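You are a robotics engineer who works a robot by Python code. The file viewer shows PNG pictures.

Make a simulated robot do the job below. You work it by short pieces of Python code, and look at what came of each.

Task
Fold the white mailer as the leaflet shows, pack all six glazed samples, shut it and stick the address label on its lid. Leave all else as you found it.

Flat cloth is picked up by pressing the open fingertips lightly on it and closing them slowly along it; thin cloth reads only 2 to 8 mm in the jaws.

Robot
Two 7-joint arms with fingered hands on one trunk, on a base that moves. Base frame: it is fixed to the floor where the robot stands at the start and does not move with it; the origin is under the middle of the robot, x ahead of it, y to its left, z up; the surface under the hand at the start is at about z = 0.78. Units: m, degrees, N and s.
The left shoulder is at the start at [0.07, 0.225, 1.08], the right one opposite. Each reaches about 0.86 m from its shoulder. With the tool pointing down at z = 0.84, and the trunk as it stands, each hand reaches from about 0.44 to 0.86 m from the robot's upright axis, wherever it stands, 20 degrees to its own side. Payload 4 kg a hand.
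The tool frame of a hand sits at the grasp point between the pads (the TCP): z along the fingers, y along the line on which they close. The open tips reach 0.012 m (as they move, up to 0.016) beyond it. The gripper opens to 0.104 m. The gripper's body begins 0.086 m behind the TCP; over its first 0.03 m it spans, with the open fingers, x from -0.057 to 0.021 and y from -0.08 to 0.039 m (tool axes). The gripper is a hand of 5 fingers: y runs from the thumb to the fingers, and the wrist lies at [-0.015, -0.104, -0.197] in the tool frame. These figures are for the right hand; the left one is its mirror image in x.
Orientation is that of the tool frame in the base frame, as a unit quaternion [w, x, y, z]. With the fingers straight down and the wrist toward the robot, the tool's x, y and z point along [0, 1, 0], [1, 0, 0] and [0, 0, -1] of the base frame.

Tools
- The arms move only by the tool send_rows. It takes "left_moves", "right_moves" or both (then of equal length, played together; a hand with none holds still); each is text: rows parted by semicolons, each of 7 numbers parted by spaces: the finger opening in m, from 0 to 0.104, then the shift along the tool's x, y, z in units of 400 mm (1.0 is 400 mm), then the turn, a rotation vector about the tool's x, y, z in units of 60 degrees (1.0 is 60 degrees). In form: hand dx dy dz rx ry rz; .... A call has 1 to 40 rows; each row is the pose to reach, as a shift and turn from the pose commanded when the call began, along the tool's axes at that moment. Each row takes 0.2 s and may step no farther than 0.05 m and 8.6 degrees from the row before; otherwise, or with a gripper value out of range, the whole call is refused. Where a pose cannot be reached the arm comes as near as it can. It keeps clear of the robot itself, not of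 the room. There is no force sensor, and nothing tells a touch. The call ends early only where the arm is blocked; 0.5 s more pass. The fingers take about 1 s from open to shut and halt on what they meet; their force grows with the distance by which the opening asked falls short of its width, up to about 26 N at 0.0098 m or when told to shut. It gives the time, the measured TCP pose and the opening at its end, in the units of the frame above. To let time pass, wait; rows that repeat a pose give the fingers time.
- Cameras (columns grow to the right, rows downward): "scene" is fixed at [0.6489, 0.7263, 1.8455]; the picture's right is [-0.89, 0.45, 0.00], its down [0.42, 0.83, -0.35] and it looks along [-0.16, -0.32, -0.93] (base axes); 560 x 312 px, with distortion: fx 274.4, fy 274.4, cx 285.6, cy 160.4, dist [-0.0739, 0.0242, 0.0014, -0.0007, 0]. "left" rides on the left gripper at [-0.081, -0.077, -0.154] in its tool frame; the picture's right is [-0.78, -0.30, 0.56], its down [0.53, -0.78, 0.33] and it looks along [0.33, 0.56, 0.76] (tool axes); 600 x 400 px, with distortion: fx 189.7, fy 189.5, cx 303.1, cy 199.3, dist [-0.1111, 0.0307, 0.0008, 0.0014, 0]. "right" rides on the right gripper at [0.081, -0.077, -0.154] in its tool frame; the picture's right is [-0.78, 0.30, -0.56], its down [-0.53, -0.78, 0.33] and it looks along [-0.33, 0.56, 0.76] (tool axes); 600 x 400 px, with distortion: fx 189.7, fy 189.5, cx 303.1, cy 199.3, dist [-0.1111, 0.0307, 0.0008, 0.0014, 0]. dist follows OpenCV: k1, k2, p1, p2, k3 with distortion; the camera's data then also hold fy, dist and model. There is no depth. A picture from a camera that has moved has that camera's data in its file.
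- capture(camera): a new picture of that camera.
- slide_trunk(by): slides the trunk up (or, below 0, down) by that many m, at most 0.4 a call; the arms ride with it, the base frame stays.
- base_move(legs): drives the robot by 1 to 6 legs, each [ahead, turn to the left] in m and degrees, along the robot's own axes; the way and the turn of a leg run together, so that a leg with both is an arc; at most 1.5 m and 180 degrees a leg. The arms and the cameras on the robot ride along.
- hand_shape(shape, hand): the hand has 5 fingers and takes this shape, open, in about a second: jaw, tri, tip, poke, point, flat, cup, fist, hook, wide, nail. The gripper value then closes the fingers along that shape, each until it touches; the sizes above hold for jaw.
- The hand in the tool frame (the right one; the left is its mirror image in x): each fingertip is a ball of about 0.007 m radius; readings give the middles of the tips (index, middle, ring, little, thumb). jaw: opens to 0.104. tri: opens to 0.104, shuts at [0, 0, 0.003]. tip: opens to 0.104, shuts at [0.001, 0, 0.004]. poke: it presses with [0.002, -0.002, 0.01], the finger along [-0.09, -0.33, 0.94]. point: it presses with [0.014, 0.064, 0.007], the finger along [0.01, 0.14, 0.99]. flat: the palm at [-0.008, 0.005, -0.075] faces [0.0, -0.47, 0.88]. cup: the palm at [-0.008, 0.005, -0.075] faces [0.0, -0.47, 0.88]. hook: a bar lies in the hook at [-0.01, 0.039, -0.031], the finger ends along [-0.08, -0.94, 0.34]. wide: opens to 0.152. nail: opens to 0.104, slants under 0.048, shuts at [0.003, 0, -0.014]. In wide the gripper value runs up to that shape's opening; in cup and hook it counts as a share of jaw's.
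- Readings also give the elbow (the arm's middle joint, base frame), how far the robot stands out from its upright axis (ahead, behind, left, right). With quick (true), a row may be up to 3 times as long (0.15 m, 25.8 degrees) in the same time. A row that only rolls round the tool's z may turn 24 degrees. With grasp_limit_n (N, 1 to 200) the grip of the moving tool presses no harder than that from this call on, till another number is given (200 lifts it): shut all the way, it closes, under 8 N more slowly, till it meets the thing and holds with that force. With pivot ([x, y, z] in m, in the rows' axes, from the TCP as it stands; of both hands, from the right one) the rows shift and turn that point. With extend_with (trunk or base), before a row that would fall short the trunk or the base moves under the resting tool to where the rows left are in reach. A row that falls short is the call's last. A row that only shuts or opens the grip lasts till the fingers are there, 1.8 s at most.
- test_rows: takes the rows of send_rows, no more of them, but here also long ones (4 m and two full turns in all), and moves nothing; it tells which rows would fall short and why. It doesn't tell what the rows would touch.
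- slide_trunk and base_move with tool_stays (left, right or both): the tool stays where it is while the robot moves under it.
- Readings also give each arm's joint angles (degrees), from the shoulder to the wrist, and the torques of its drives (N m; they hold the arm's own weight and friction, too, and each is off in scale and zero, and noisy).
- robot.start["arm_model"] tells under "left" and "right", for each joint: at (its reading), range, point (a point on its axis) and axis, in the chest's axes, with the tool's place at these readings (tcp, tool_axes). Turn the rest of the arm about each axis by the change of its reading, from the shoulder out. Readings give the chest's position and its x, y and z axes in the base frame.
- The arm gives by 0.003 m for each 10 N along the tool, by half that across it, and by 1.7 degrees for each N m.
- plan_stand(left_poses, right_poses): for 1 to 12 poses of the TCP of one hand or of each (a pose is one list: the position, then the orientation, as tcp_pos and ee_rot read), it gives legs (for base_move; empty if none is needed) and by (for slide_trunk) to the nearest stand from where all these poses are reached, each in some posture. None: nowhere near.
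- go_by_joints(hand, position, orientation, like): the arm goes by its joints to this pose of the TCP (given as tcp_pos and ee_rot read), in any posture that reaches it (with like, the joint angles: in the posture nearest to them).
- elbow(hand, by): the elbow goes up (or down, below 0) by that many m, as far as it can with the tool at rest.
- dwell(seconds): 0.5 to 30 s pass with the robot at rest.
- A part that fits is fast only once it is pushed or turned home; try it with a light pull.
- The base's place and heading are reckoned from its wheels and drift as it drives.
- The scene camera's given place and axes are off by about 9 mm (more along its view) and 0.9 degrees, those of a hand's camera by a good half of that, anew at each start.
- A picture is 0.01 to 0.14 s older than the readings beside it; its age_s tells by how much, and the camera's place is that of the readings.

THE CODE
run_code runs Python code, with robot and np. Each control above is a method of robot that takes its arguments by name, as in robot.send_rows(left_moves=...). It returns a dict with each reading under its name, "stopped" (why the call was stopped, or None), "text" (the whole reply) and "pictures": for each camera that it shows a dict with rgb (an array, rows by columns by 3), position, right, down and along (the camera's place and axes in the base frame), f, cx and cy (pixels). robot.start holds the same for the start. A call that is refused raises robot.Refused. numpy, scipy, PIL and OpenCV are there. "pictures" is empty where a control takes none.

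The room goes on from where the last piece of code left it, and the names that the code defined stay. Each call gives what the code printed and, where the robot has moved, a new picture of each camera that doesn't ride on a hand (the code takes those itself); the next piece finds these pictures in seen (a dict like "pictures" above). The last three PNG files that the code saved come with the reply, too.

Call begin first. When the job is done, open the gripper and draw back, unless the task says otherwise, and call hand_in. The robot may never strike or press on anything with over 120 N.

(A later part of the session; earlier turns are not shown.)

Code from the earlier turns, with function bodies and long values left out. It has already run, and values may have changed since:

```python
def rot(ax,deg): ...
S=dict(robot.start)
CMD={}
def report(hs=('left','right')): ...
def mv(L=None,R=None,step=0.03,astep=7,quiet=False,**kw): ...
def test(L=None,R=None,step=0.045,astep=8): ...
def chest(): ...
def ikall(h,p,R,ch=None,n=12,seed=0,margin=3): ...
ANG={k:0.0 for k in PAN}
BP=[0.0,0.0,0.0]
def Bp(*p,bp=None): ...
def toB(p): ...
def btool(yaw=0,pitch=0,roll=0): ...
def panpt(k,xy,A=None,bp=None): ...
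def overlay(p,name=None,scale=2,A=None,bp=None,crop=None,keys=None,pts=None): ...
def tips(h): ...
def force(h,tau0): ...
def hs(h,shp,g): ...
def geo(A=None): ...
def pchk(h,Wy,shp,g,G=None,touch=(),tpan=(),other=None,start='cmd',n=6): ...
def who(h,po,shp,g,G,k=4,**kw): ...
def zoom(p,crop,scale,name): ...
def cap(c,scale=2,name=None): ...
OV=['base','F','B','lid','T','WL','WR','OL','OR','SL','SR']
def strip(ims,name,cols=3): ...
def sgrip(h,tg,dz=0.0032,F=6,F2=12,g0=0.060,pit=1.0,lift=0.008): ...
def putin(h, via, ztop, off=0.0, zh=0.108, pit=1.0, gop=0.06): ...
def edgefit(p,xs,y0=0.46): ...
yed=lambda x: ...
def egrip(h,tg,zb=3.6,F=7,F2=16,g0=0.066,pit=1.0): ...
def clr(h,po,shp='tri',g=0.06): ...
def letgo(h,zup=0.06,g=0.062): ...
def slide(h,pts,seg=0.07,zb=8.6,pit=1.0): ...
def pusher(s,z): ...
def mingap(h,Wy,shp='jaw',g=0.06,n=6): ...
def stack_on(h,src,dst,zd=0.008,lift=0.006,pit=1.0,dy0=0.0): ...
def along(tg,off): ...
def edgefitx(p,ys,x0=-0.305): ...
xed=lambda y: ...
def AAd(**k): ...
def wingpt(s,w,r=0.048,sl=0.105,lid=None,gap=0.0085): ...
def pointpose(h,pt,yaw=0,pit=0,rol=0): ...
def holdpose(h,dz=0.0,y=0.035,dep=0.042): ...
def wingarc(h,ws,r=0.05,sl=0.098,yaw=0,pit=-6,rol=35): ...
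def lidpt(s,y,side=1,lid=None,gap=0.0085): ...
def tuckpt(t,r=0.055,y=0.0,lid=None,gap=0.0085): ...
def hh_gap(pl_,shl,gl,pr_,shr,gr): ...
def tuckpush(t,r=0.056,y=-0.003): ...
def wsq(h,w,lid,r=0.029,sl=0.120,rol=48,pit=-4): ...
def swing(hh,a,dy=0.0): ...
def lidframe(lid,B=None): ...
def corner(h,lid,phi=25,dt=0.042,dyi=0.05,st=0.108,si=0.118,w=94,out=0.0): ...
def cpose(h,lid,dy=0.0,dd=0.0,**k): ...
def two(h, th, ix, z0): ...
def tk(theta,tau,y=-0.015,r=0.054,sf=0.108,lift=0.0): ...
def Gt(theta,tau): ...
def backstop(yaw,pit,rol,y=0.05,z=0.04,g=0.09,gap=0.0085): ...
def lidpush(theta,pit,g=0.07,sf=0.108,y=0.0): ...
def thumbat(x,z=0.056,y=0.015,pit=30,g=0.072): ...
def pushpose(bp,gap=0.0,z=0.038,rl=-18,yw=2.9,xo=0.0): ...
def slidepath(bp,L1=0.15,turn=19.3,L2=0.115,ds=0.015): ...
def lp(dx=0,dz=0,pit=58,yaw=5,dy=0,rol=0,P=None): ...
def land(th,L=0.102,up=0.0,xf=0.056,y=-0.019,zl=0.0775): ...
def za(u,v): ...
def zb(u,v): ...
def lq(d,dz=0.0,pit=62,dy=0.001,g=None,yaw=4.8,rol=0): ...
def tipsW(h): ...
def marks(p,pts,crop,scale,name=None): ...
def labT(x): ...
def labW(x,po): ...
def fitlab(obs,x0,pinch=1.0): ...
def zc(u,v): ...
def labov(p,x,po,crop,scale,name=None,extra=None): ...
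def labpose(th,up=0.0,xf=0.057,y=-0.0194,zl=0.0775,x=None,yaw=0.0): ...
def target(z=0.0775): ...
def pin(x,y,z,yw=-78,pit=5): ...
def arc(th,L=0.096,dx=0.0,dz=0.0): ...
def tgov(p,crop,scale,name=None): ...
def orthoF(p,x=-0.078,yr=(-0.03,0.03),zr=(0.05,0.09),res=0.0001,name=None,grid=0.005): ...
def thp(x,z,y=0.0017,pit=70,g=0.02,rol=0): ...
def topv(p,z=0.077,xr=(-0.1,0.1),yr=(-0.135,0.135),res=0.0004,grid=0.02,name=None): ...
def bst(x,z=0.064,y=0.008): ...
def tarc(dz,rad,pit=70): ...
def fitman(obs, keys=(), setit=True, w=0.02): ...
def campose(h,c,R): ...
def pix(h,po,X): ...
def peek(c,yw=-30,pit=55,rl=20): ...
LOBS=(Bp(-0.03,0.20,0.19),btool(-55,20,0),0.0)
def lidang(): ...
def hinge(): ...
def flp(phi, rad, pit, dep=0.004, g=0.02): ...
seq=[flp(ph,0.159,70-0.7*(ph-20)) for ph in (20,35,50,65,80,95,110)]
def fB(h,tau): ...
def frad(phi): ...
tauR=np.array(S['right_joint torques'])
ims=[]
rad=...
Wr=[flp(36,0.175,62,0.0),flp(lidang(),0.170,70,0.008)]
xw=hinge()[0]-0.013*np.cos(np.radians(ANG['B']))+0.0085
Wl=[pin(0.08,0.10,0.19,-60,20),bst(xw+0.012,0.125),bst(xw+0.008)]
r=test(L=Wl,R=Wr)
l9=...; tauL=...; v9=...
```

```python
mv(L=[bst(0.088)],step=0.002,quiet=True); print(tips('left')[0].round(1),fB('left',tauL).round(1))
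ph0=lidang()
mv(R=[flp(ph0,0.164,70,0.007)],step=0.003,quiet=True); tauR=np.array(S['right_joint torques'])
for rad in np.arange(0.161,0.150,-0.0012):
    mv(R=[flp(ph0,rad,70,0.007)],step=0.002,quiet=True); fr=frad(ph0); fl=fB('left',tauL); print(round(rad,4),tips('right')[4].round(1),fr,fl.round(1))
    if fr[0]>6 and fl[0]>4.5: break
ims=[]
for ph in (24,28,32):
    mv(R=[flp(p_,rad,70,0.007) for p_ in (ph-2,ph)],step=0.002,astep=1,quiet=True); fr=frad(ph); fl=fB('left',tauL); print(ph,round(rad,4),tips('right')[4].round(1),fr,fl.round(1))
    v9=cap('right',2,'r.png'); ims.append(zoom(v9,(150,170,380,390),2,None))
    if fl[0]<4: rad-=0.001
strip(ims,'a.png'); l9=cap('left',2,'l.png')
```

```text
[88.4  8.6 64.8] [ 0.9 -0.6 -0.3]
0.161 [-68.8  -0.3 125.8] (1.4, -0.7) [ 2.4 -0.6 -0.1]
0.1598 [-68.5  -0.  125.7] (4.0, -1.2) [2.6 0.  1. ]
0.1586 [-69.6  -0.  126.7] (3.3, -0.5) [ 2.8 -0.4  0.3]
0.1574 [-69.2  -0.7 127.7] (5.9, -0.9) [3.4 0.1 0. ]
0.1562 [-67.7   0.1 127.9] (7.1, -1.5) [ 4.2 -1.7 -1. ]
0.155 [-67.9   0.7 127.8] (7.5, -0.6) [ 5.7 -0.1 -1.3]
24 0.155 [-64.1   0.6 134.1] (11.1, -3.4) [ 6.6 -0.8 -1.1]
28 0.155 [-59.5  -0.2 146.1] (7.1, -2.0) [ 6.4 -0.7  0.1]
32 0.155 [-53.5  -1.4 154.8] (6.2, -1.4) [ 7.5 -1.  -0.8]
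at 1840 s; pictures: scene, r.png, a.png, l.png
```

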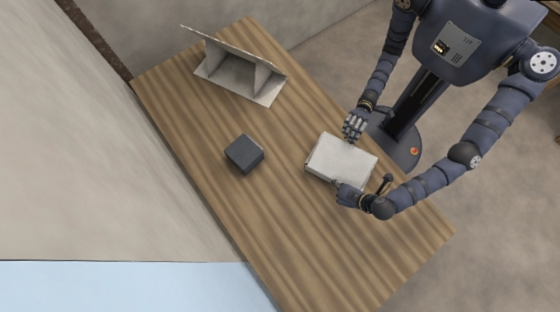

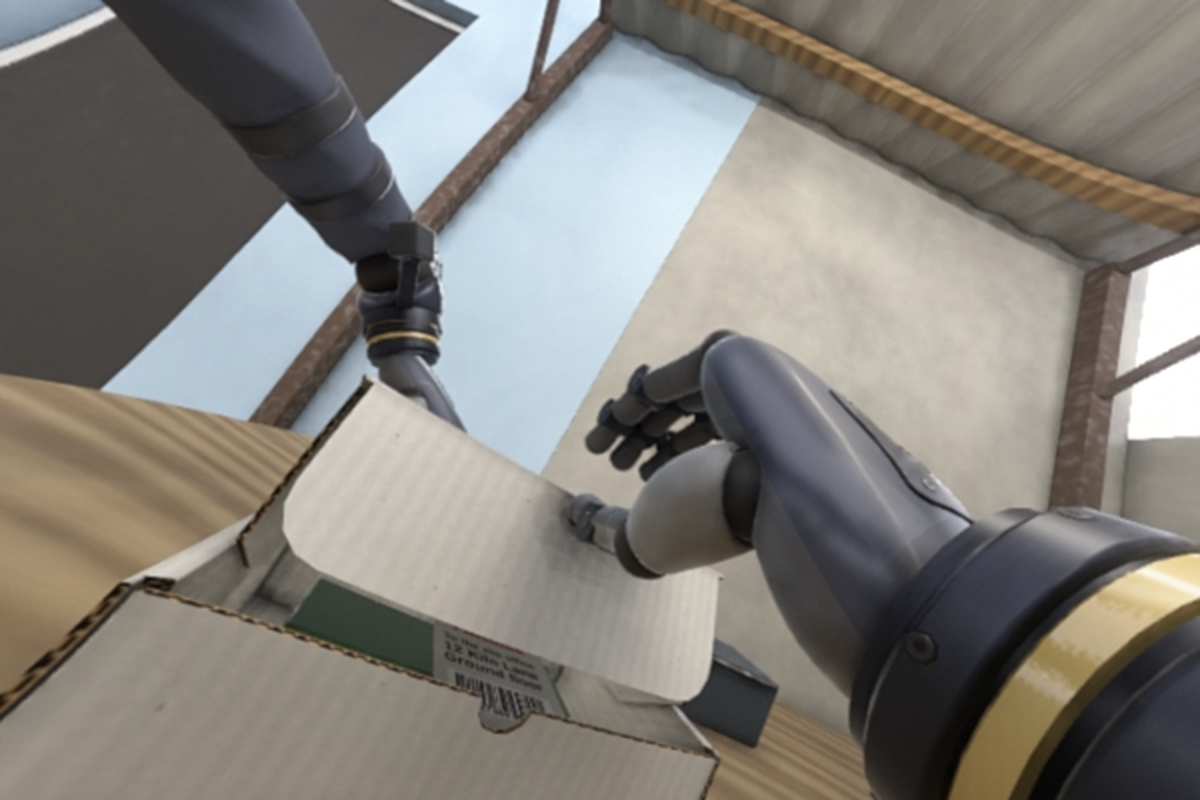

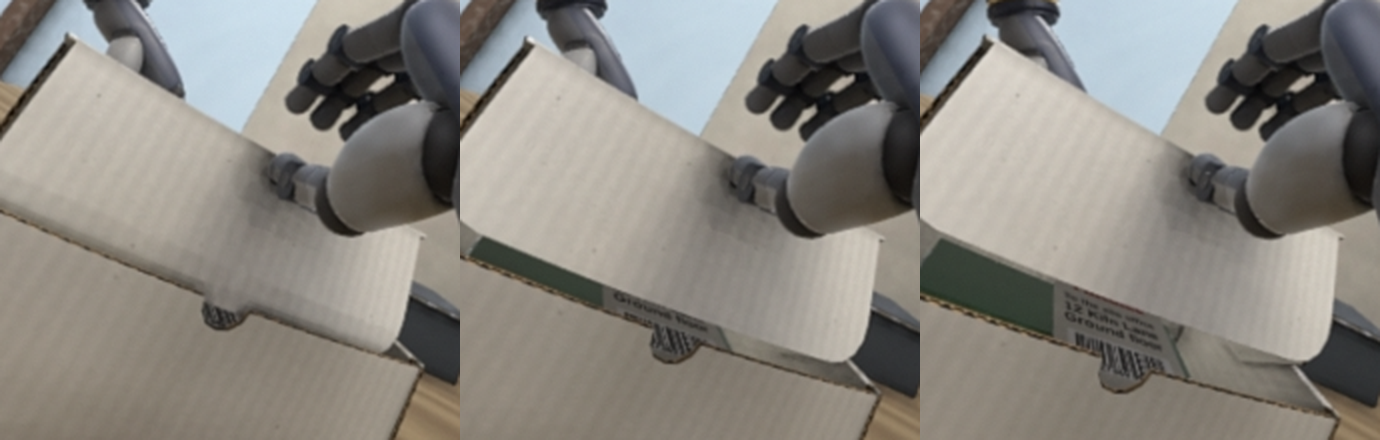

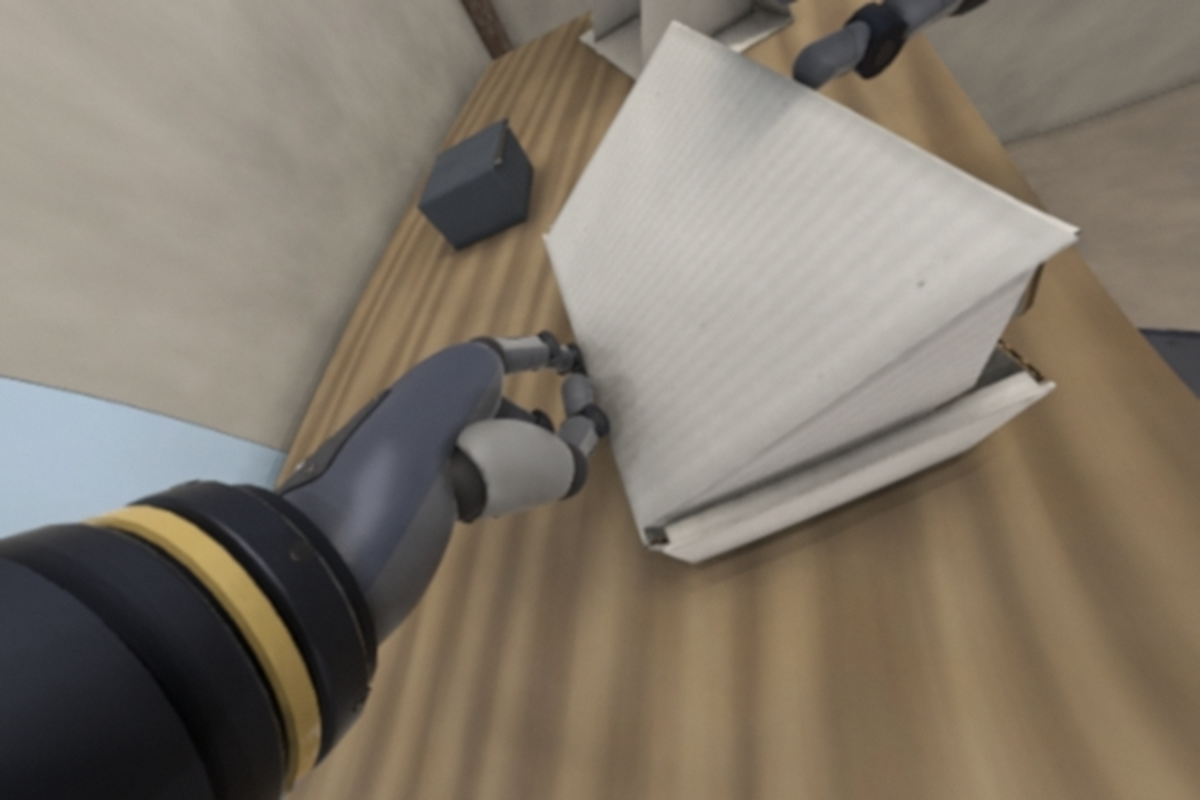

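```python
for ph in (40,50,60,70,80,90,100): print(ph,who('left',CMD['left'][:2],'point',0.0,geo(AAd(lid=180-ANG['B']-ph,T=92)),k=9))
print(toB(np.array(l9['position'])))
for ph in (40,50,60,70,80,90,100): print(ph,hh_gap(CMD['left'],'point',0.0,flp(ph,0.155,70-0.8*(ph-32),0.007),'jaw',0.02))
```

```text
40 {'itip': -3, 'i2': -2, 't2': 0, 'i1': 4, 'ttip': 6, 't1': 7, 'm2': 27, 'm1': 27, 'i0': 31}
50 {'itip': -3, 'i2': -2, 't2': 0, 'i1': 4, 'ttip': 5, 't1': 6, 'm2': 27, 'm1': 27, 'i0': 29}
60 {'itip': -3, 'i2': -2, 't2': -1, 'ttip': 3, 't1': 4, 'i1': 4, 't0': 25, 'i0': 25, 'm2': 27}
70 {'itip': -3, 't2': -2, 'i2': -2, 'ttip': 1, 't1': 2, 'i1': 4, 't0': 18, 'i0': 21, 'm2': 27}
80 {'t2': -4, 'itip': -3, 'i2': -2, 't1': -1, 'ttip': -1, 'i1': 3, 't0': 11, 'i0': 15, 'cam': 25}
90 {'t2': -5, 't1': -4, 'ttip': -3, 'itip': -3, 'i2': -2, 'i1': 2, 't0': 3, 'i0': 9, 'palm': 14}
100 {'t1': -7, 't2': -7, 't0': -6, 'ttip': -5, 'itip': -3, 'i2': -2, 'i1': 0, 'palm': 2, 'i0': 3}
[0.0479 0.1489 0.2361]
40 ('palm', 'itip', 131)
50 ('palm', 'itip', 120)
60 ('palm', 'itip', 109)
70 ('palm', 'itip', 98)
80 ('palm', 'itip', 90)
90 ('palm', 'ttip', 83)
100 ('palm', 'ttip', 76)
at 1840 s; pictures: none, as the robot has not moved
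```

```python
ims=[]
r=test(R=[flp(p_,rad,70-0.8*(p_-32),0.007) for p_ in (40,50,60)])
for ph in (39,46,53,60):
    mv(R=[flp(p_,rad,70-0.8*(p_-32),0.007) for p_ in (ph-5,ph-3.5,ph-2,ph)],step=0.003,astep=1,quiet=True); fl=fB('left',tauL); print(ph,round(rad,4),tips('right')[4].round(1),frad(ph),fl.round(1))
    v9=cap('right',2,'r.png'); ims.append(zoom(v9,(150,170,380,390),1.5,None))
strip(ims,'a.png'); l9=cap('left',2,'l.png')
```

```text
3 rows: every row is in reach
right fingertips at the last pose, as now bent (base frame): [[0.303, 0.525, 1.013], [0.312, 0.511, 1.013], [0.318, 0.495, 1.016], [0.32, 0.479, 1.026], [0.285, 0.507, 0.988]]
39 0.155 [-44.3  -0.8 171. ] (7.6, -4.0) [ 7.3 -0.6 -0.7]
46 0.155 [-32.1   0.9 186.9] (11.5, -7.3) [ 7.5 -0.8 -0.6]
53 0.155 [-16.8   1.  200. ] (11.0, -8.8) [ 6.9 -0.1 -0.5]
60 0.155 [ -1.3   1.  210.7] (10.3, -11.1) [ 6.4 -1.2 -1.7]
at 1848 s; pictures: scene, r.png, a.png, l.png
```

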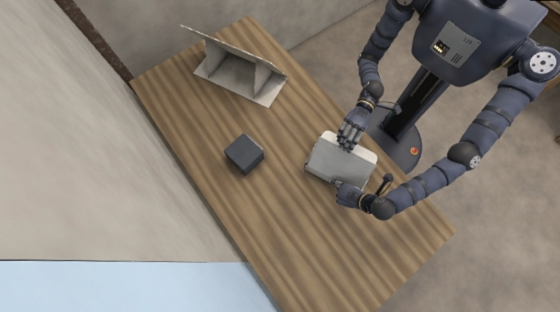

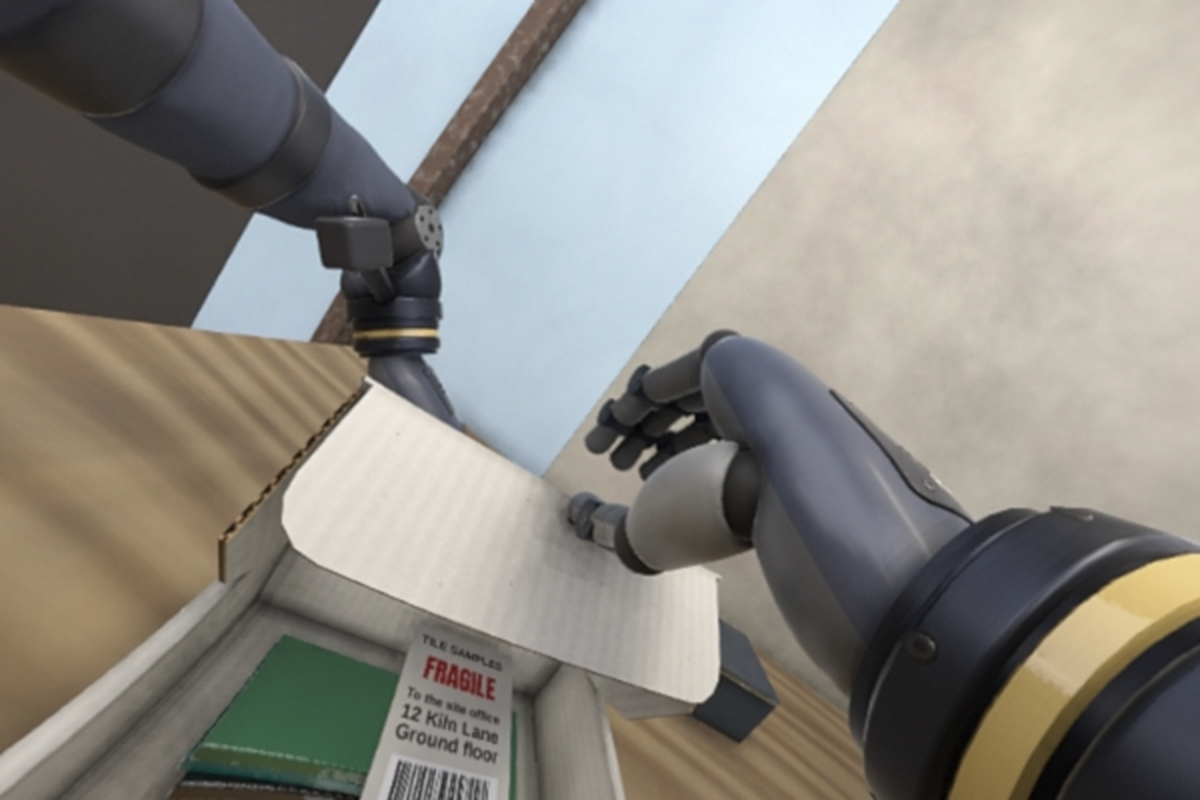

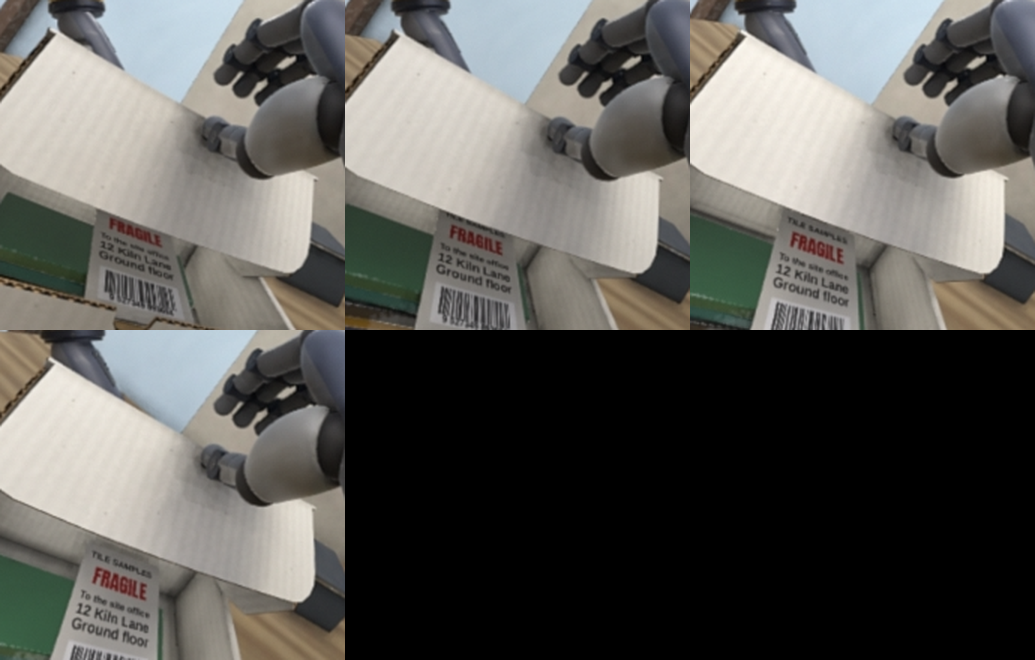

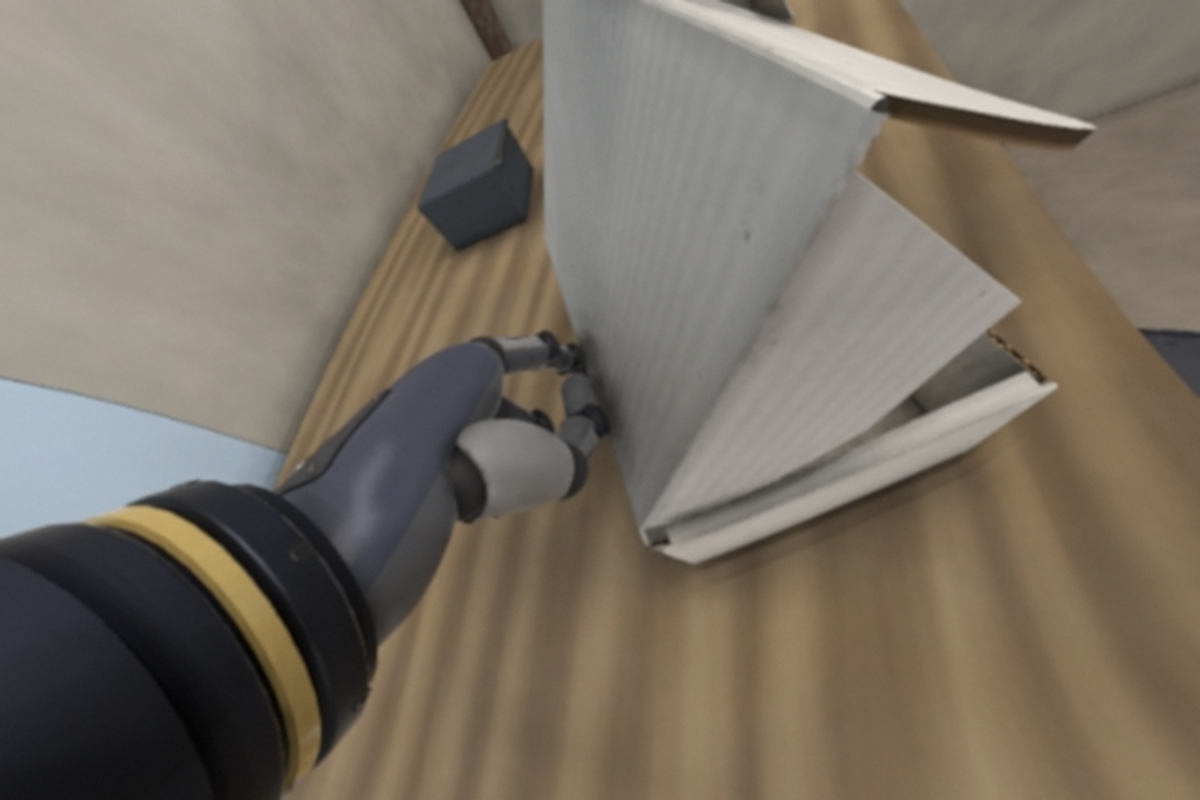

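```python
mv(R=[flp(p_,rad+0.001,70-0.8*(p_-32),0.007) for p_ in (62,64,66)],step=0.003,astep=1,quiet=True)
ANG['B']=85.5; ANG['lid']=180-ANG['B']-66; ANG['T']=93; ANG['WL']=96; ANG['WR']=94; G=geo()
Wl=[bst(0.098,0.068,0.015),bst(0.104,0.10,0.16),(Bp(0.02,0.24,0.15),btool(-70,20,0),0.0)]
pchk('left',Wl,'point',0.0); r=test(L=Wl)
if 'every row' in r['text']:
    mv(L=Wl[:1],step=0.003,quiet=True); mv(L=Wl[1:],step=0.02)
    v9=cap('right',2,'r.png'); l9=cap('left',2,'l.png'); overlay(l9,'l.png',2,keys=OV); print(tips('right')[4].round(1))
```

```text
gaps ['itip 0', 'itip 9', 'itip 46']
9 rows: every row is in reach
left fingertips at the last pose, as now bent (base frame): [[0.211, 0.674, 0.951], [0.16, 0.745, 0.981], [0.165, 0.76, 0.984], [0.171, 0.77, 0.989], [0.178, 0.695, 0.965]]
left p [0.1735 0.7187 0.9276] err mm [-1.  -2.3 -2.4] deg 0.5 gap 0.0957 q [20.2, 55.1, -27.9, 108.5, 85.7, -45.5, -33.7] elb [-0.2491, 0.8954, 1.0521]
[ 11.4   0.5 218.4]
at 1856 s; pictures: scene, r.png, l.png
```

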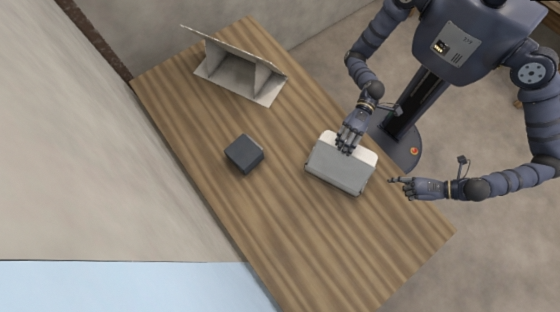

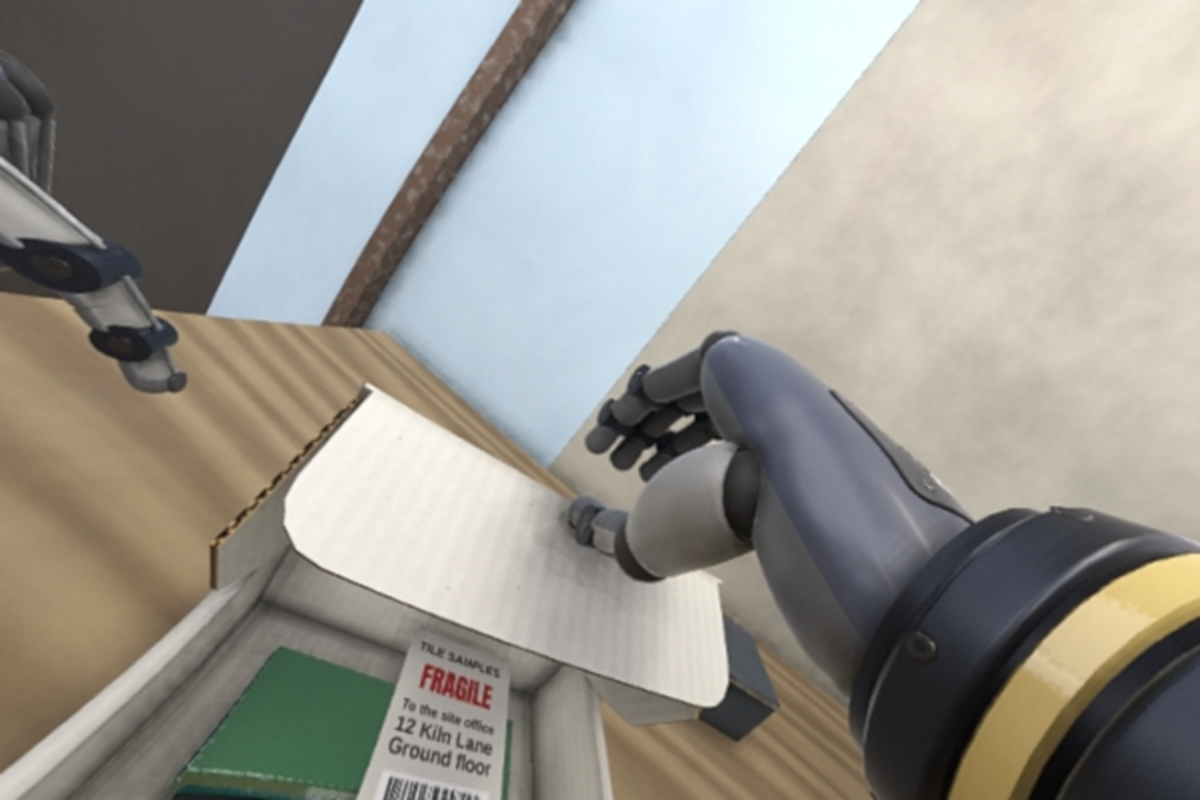

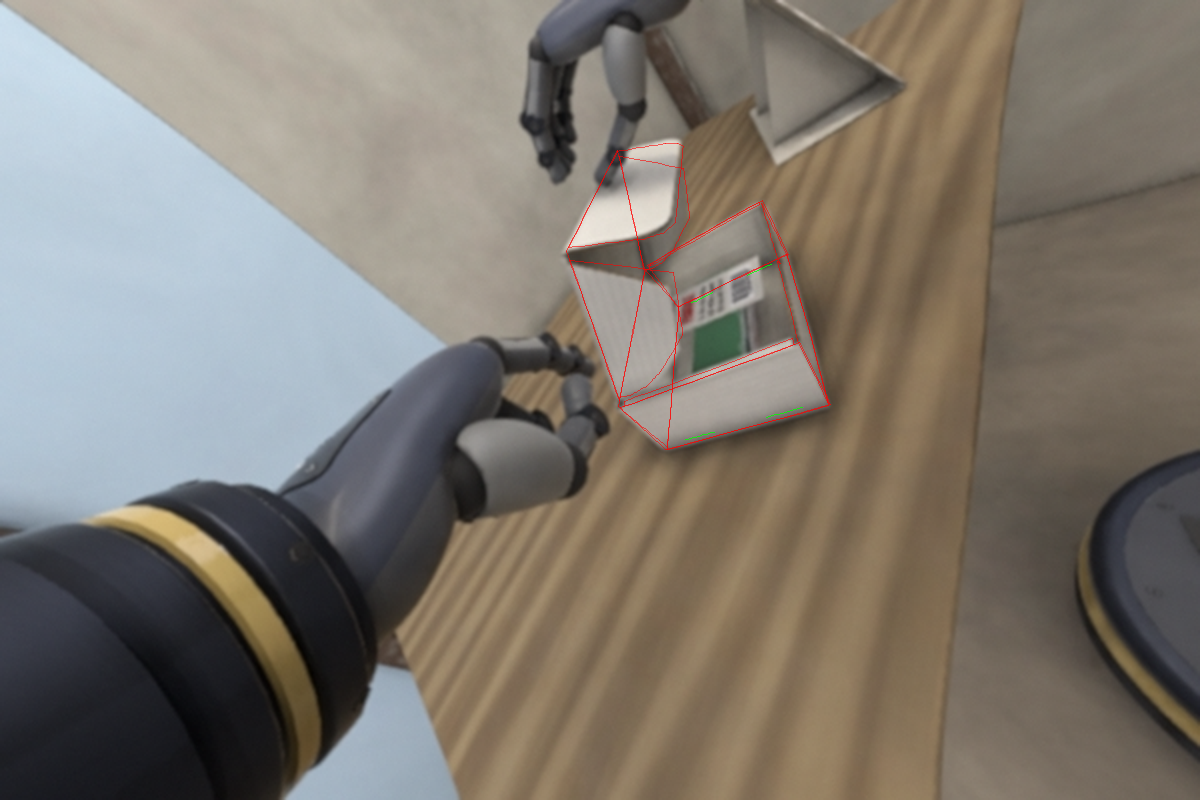

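```python
print(hinge())
fp=lambda p_,r_=0.1555: flp(p_,r_,70-0.8*(p_-32),0.007)
print(toB(CMD['right'][0]),toB(fp(66)[0]))
r=test(R=[fp(p_) for p_ in (75,85,95,105,112)]); print([hh_gap(CMD['left'],'point',0.0,fp(p_),'jaw',0.02)[2] for p_ in (75,95,112)],[who('left',CMD['left'][:2],'point',0.0,geo(AAd(lid=94.5-p_)),k=1) for p_ in (75,95,112)])
ims=[]
if 'every row' in r['text']:
    for ph in (77,88,99,110):
        mv(R=[fp(p_) for p_ in np.linspace(ph-9,ph,5)],step=0.004,astep=1.5,quiet=True)
        l9=cap('left',2,'l.png'); ims.append(zoom(l9,(220,40,430,240),2,None))
    strip(ims,'a.png'); v9=cap('right',2,'r.png'); report()
```

```text
[ 0.0824 -0.      0.077 ]
[ 0.0251 -0.      0.2307] [0.0239 0.     0.2303]
5 rows: every row is in reach
right fingertips at the last pose, as now bent (base frame): [[0.425, 0.602, 1.007], [0.434, 0.588, 1.007], [0.443, 0.573, 1.011], [0.452, 0.562, 1.024], [0.398, 0.578, 1.005]]
[174, 173, 181] [{'itip': 64}, {'itip': 68}, {'itip': 71}]
left p [0.1737 0.72   0.9282] err mm [-0.8 -1.  -1.8] deg 0.4 gap 0.0957 q [20.3, 55.0, -28.0, 108.2, 85.9, -45.6, -34.0] elb [-0.2495, 0.8964, 1.0515]
right p [0.4094 0.5849 1.0153] err mm [ 0.1 -0.4  4.7] deg 0.6 gap 0.0217 q [59.8, 4.2, -43.2, 72.7, 22.8, -74.8, 26.8] elb [0.1555, 0.258, 1.0761]
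at 1866 s; pictures: scene, l.png, a.png, r.png
```

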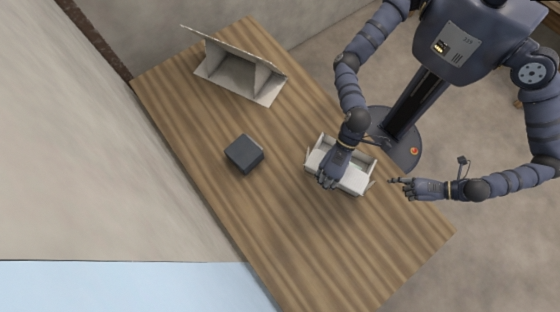

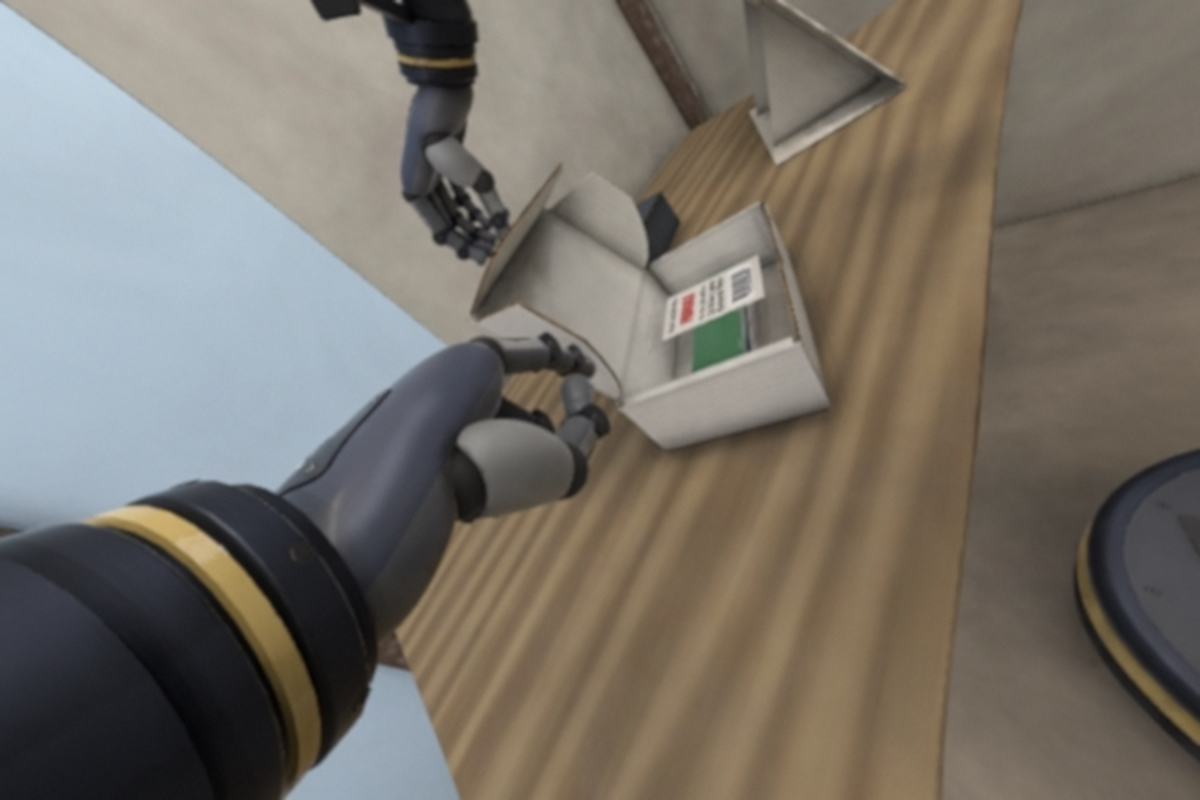

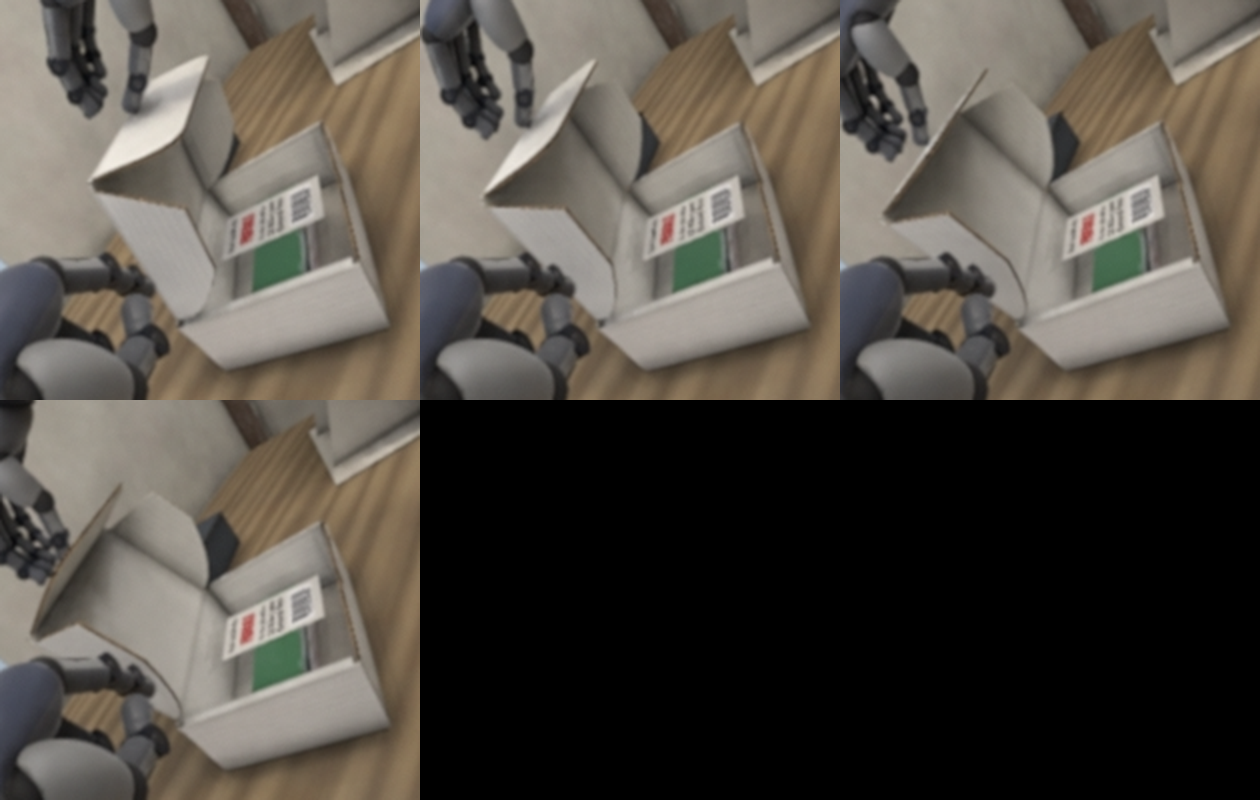

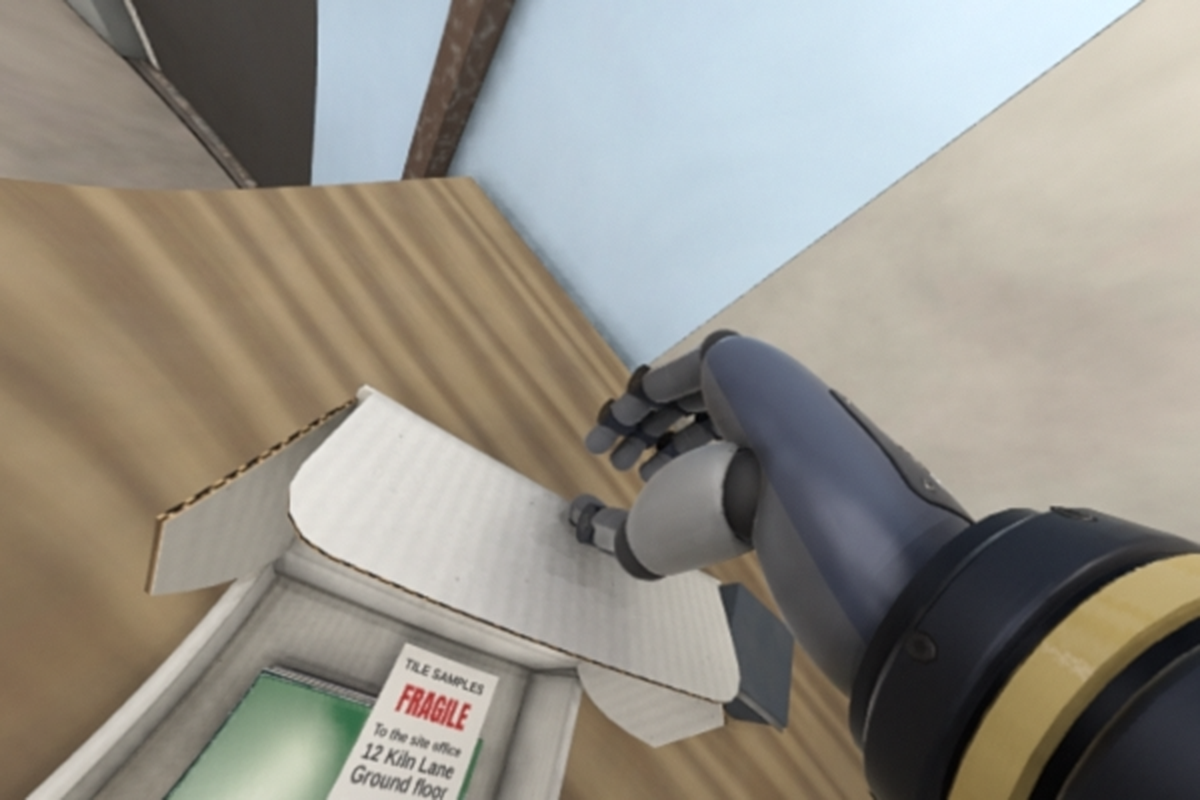

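```python
mv(R=[fp(110,0.162),fp(109,0.185)],step=0.003,quiet=True)
l9=cap('left',2,'l.png'); a=zoom(l9,(220,40,430,240),3,None)
RV=(Bp(-0.01,-0.075,0.27),btool(0,10,0),0.02)
Wr=[fp(100,0.215),RV]
r=test(R=Wr)
if 'every row' in r['text']:
    mv(R=Wr,step=0.015)
    v9=cap('right',2,'r.png'); l9=cap('left',2,'l.png'); print(toB(np.array(v9['position'])))
```

```text
5 rows: every row is in reach
right fingertips at the last pose, as now bent (base frame): [[0.328, 0.453, 1.049], [0.337, 0.438, 1.049], [0.346, 0.423, 1.053], [0.354, 0.412, 1.066], [0.302, 0.429, 1.044]]
right p [0.3165 0.4368 1.0519] err mm [-0.5 -1.7  1.9] deg 0.7 gap 0.0198 q [47.3, 27.6, -36.1, 115.9, 31.3, -90.8, 33.2] elb [0.1334, 0.1129, 1.0383]
[-0.1081  0.0024  0.4099]
at 1871 s; pictures: scene, r.png, l.png
```

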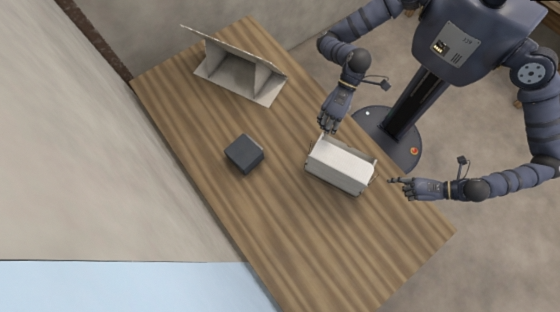

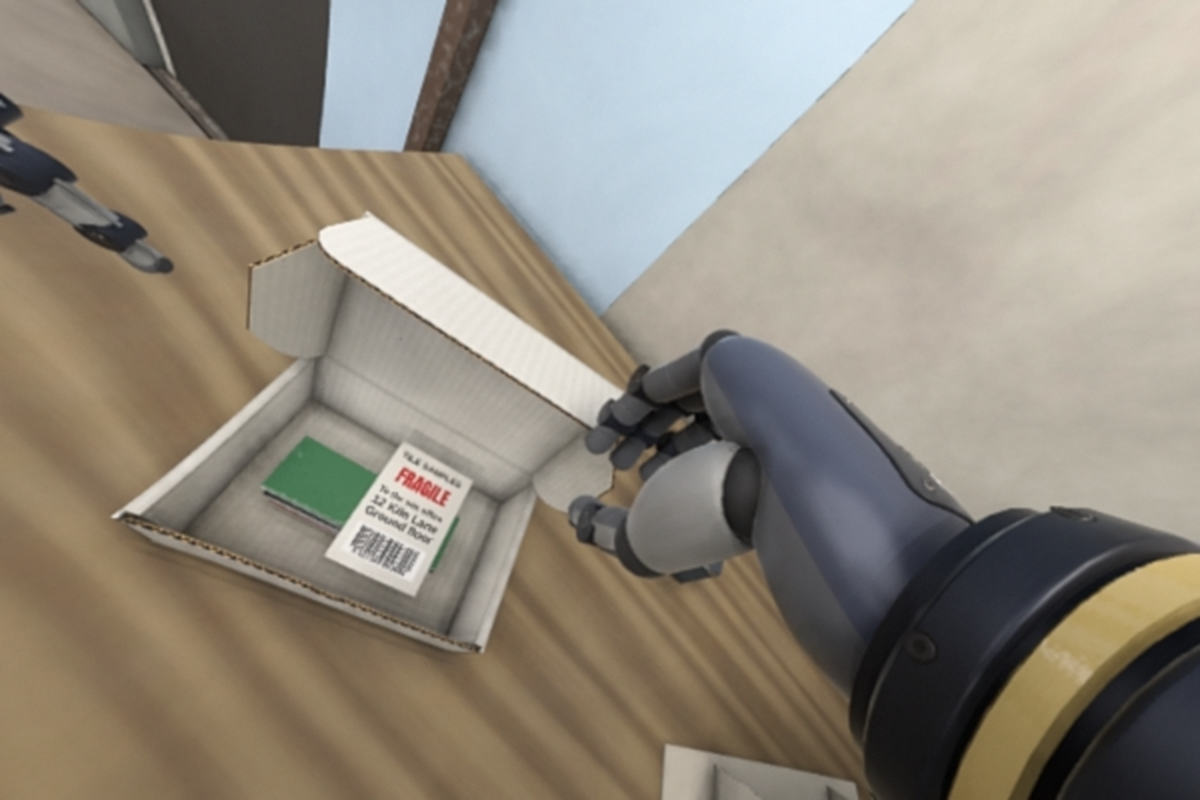

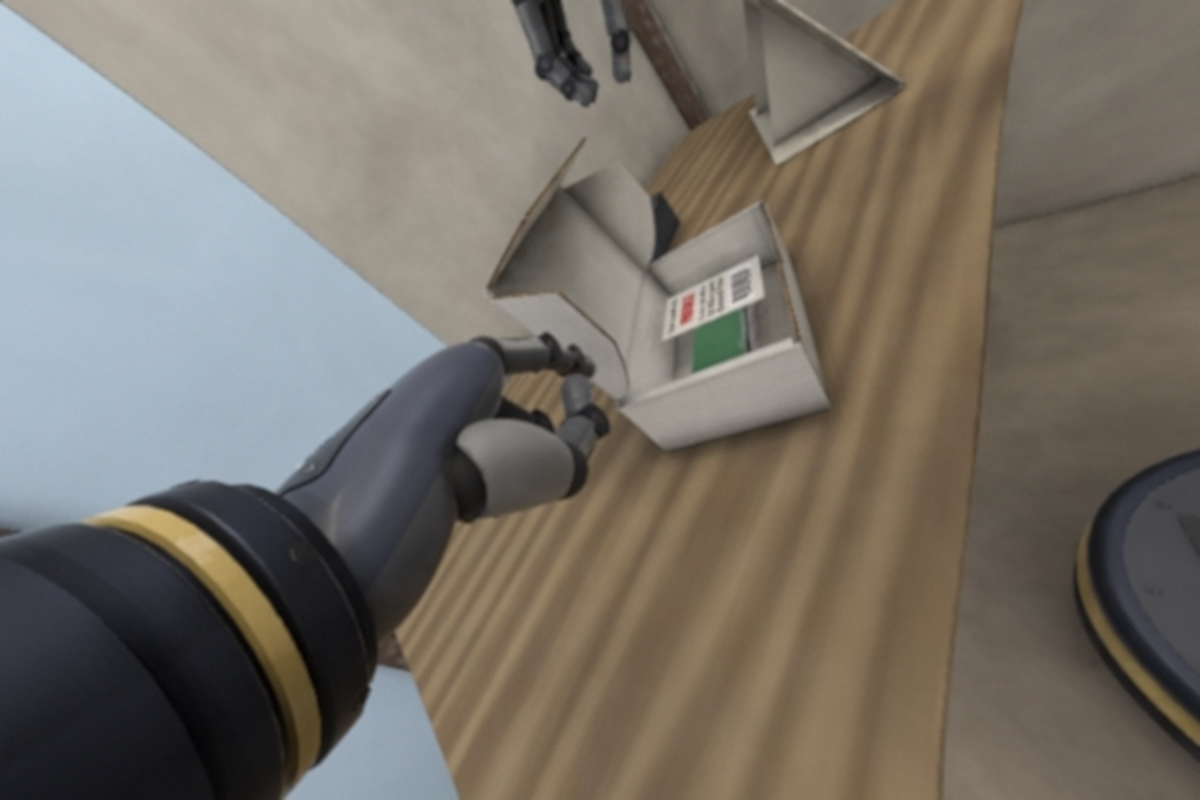

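```python
ANG['lid']=180-85.5-102; ANG['T']=85; ANG['WL']=75; ANG['WR']=75
fitman([(v9,'OL',(-78,196.5),(112,517)),(v9,'OR',(-78,-196.5),(482,654)),(v9,'lid',(302,110),(368,213)),(v9,'WL',(272,175.5),(250,266)),(v9,'WL',(218,175.5),(248,328)),(v9,'T',(371,86),(322,243)),
        (l9,'OL',(-78,120),(829,406)),(l9,'OL',(78,120),(666,449)),(l9,'OR',(-78,-196.5),(763,201)),(l9,'lid',(302,110),(487,289)),(l9,'WL',(272,175.5),(558,293)),(l9,'WR',(272,-175.5),(617,162)),(l9,'T',(368,-92),(584,138)),(l9,'lid',(152,-110),(650,268))],('lid','B','T','WL','WR'))
print(lidang())
strip([overlay(v9,None,2.2,keys=OV,crop=(40,90,340,340)),overlay(l9,None,3,keys=OV,crop=(230,55,430,240))],'a.png')
topv(v9,0.0505,xr=(-0.085,0.085),yr=(-0.125,0.125),res=0.00022,grid=0.01,name='b.png')
```

```text
[-93.2 -33.5  18.4  -1.5  85.6  75.2  71.4  88.5] [[0.0, -0.6], [-0.2, 0.6], [-1.0, -0.0], [-0.2, -0.1], [-0.7, 0.7], [6.6, 4.9], [0.2, -0.0], [-0.5, 0.1], [0.1, -0.6], [-1.5, 1.6], [-0.8, -1.1], [1.0, 0.3], [-0.6, -2.2], [-2.3, 1.9]]
95.92899385801582
at 1871 s; pictures: a.png, b.png
```

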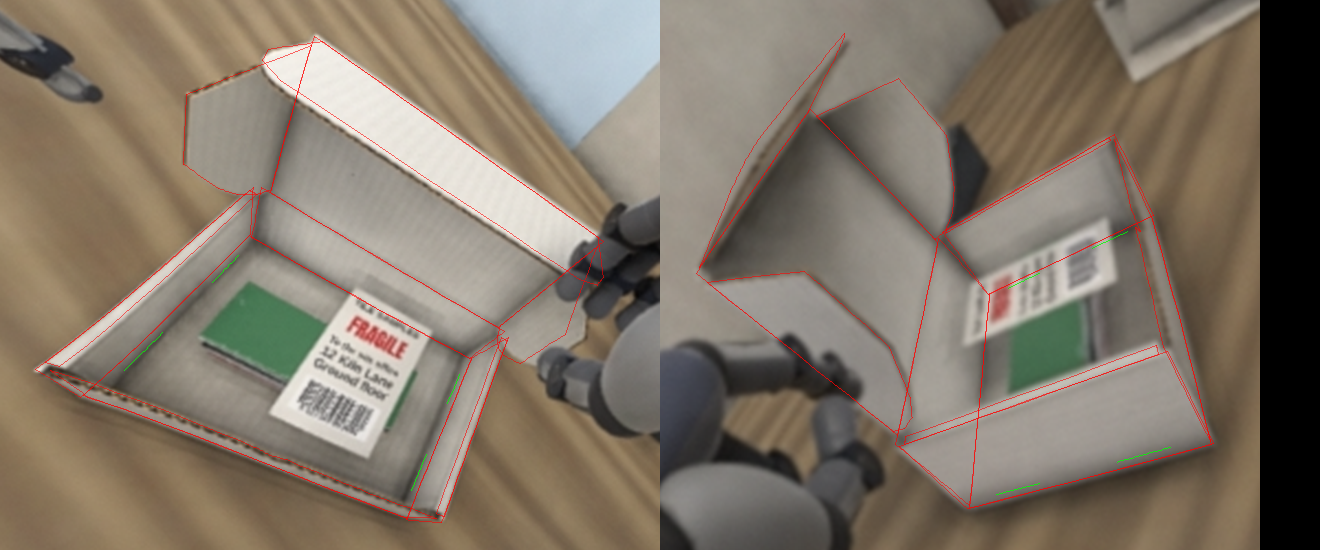

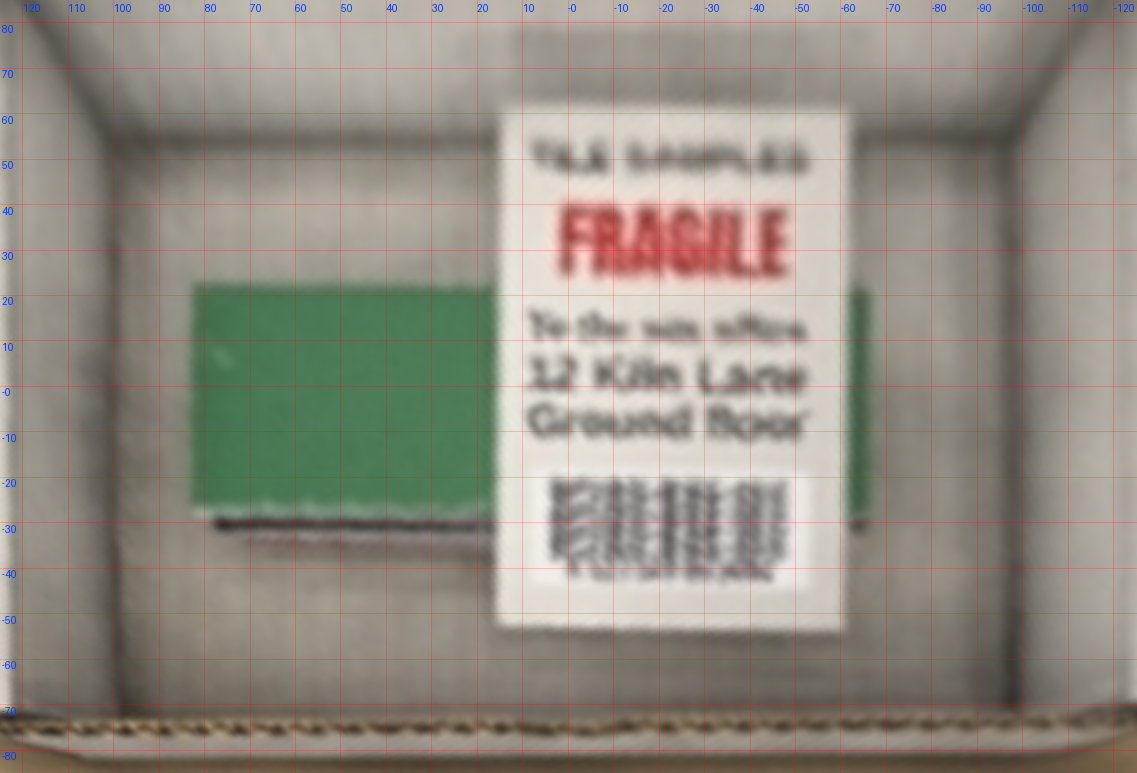

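```python
G=geo()
def stackgap(h,po,g):
    N_,C_,r_=hs(h,'jaw',g); q=toB(po[0]+C_@po[1].T)
    d=np.linalg.norm(np.maximum(np.abs(q-[-0.0035,0.0085,0.025])-[0.026,0.075,0.025],0),axis=1)-r_
    dl=np.linalg.norm(np.maximum(np.abs(q-[0.004,-0.0228,0.0505])-[0.0575,0.038,0.0005],0),axis=1)-r_
    return (N_[d.argmin()],round(d.min()*1000)),(N_[dl.argmin()],round(dl.min()*1000))
def lth(x,y,z,pit=50,g=0.02,yw=-90,rol=0):
    R=btool(yw,pit,0)@rot([0,0,1],rol); return (Bp(x,y,z)-R@np.array([0,-0.0078-g/2,0.0028]),R,g)
for pit in (46,50,54,58):
    print('pitch',pit)
    for y,z in ((0.032,0.07),(0.032,0.040),(0.003,0.040)):
        po=lth(-0.042,y,z,pit); print('  ',y,z,who('left',po[:2],'jaw',0.02,G,k=3),stackgap('left',po,0.02))
    print('  ',[q.round(0).tolist() for q in ikall('left',*po[:2],ch=chest(),n=1)])
for pit in (65,72,78):
    po=lth(-0.088,0.003,0.078,pit,0.0); print(pit,who('left',po[:2],'jaw',0.0,G,k=4),[q.round(0).tolist() for q in ikall('left',*po[:2],ch=chest(),n=1)])
```

```text
pitch 46
   0.032 0.07 {'palm': 21, 't1': 21, 't2': 23} (('ttip', 17), ('ttip', 19))
   0.032 0.04 {'t0': 4, 't1': 18, 'palm': 18} (('ttip', 5), ('itip', 6))
   0.003 0.04 {'flange': 5, 'palm': 11, 't0': 16} (('ttip', 6), ('t2', -4))
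   [[22.0, 16.0, -36.0, 75.0, 109.0, -46.0, -89.0]]
pitch 50
   0.032 0.07 {'t0': 19, 't1': 20, 'palm': 22} (('ttip', 17), ('ttip', 19))
   0.032 0.04 {'t0': -1, 'palm': 13, 't1': 18} (('ttip', 6), ('itip', 8))
   0.003 0.04 {'flange': 0, 'palm': 3, 't0': 14} (('ttip', 5), ('t2', -3))
   [[21.0, 14.0, -33.0, 73.0, 114.0, -49.0, -95.0]]
pitch 54
   0.032 0.07 {'t0': 15, 't1': 19, 'palm': 22} (('ttip', 17), ('ttip', 19))
   0.032 0.04 {'t0': -6, 'palm': 9, 't1': 18} (('t1', 5), ('itip', 9))
   0.003 0.04 {'palm': -4, 'flange': -1, 't0': 13} (('t1', 5), ('t2', -2))
   [[20.0, 12.0, -30.0, 70.0, 117.0, -52.0, -101.0]]
pitch 58
   0.032 0.07 {'t0': 10, 't1': 18, 't2': 23} (('ttip', 17), ('ttip', 19))
   0.032 0.04 {'t0': -11, 'palm': 6, 't1': 17} (('t1', 5), ('itip', 11))
   0.003 0.04 {'palm': -8, 'flange': 0, 't0': 8} (('t1', 5), ('t2', -1))
   [[19.0, 10.0, -28.0, 67.0, 121.0, -56.0, -106.0]]
65 {'t1': 4, 't2': 4, 'ttip': 5, 't0': 6} [[10.0, 10.0, -25.0, 78.0, 123.0, -56.0, -107.0]]
72 {'palm': -3, 't0': 2, 't1': 3, 't2': 4} [[10.0, 7.0, -22.0, 72.0, 128.0, -63.0, -114.0]]
78 {'wrist': -15, 'palm': -13, 't0': 1, 't1': 2} [[11.0, 4.0, -19.0, 65.0, 132.0, -70.0, -119.0]]
at 1871 s; pictures: none, as the robot has not moved
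```

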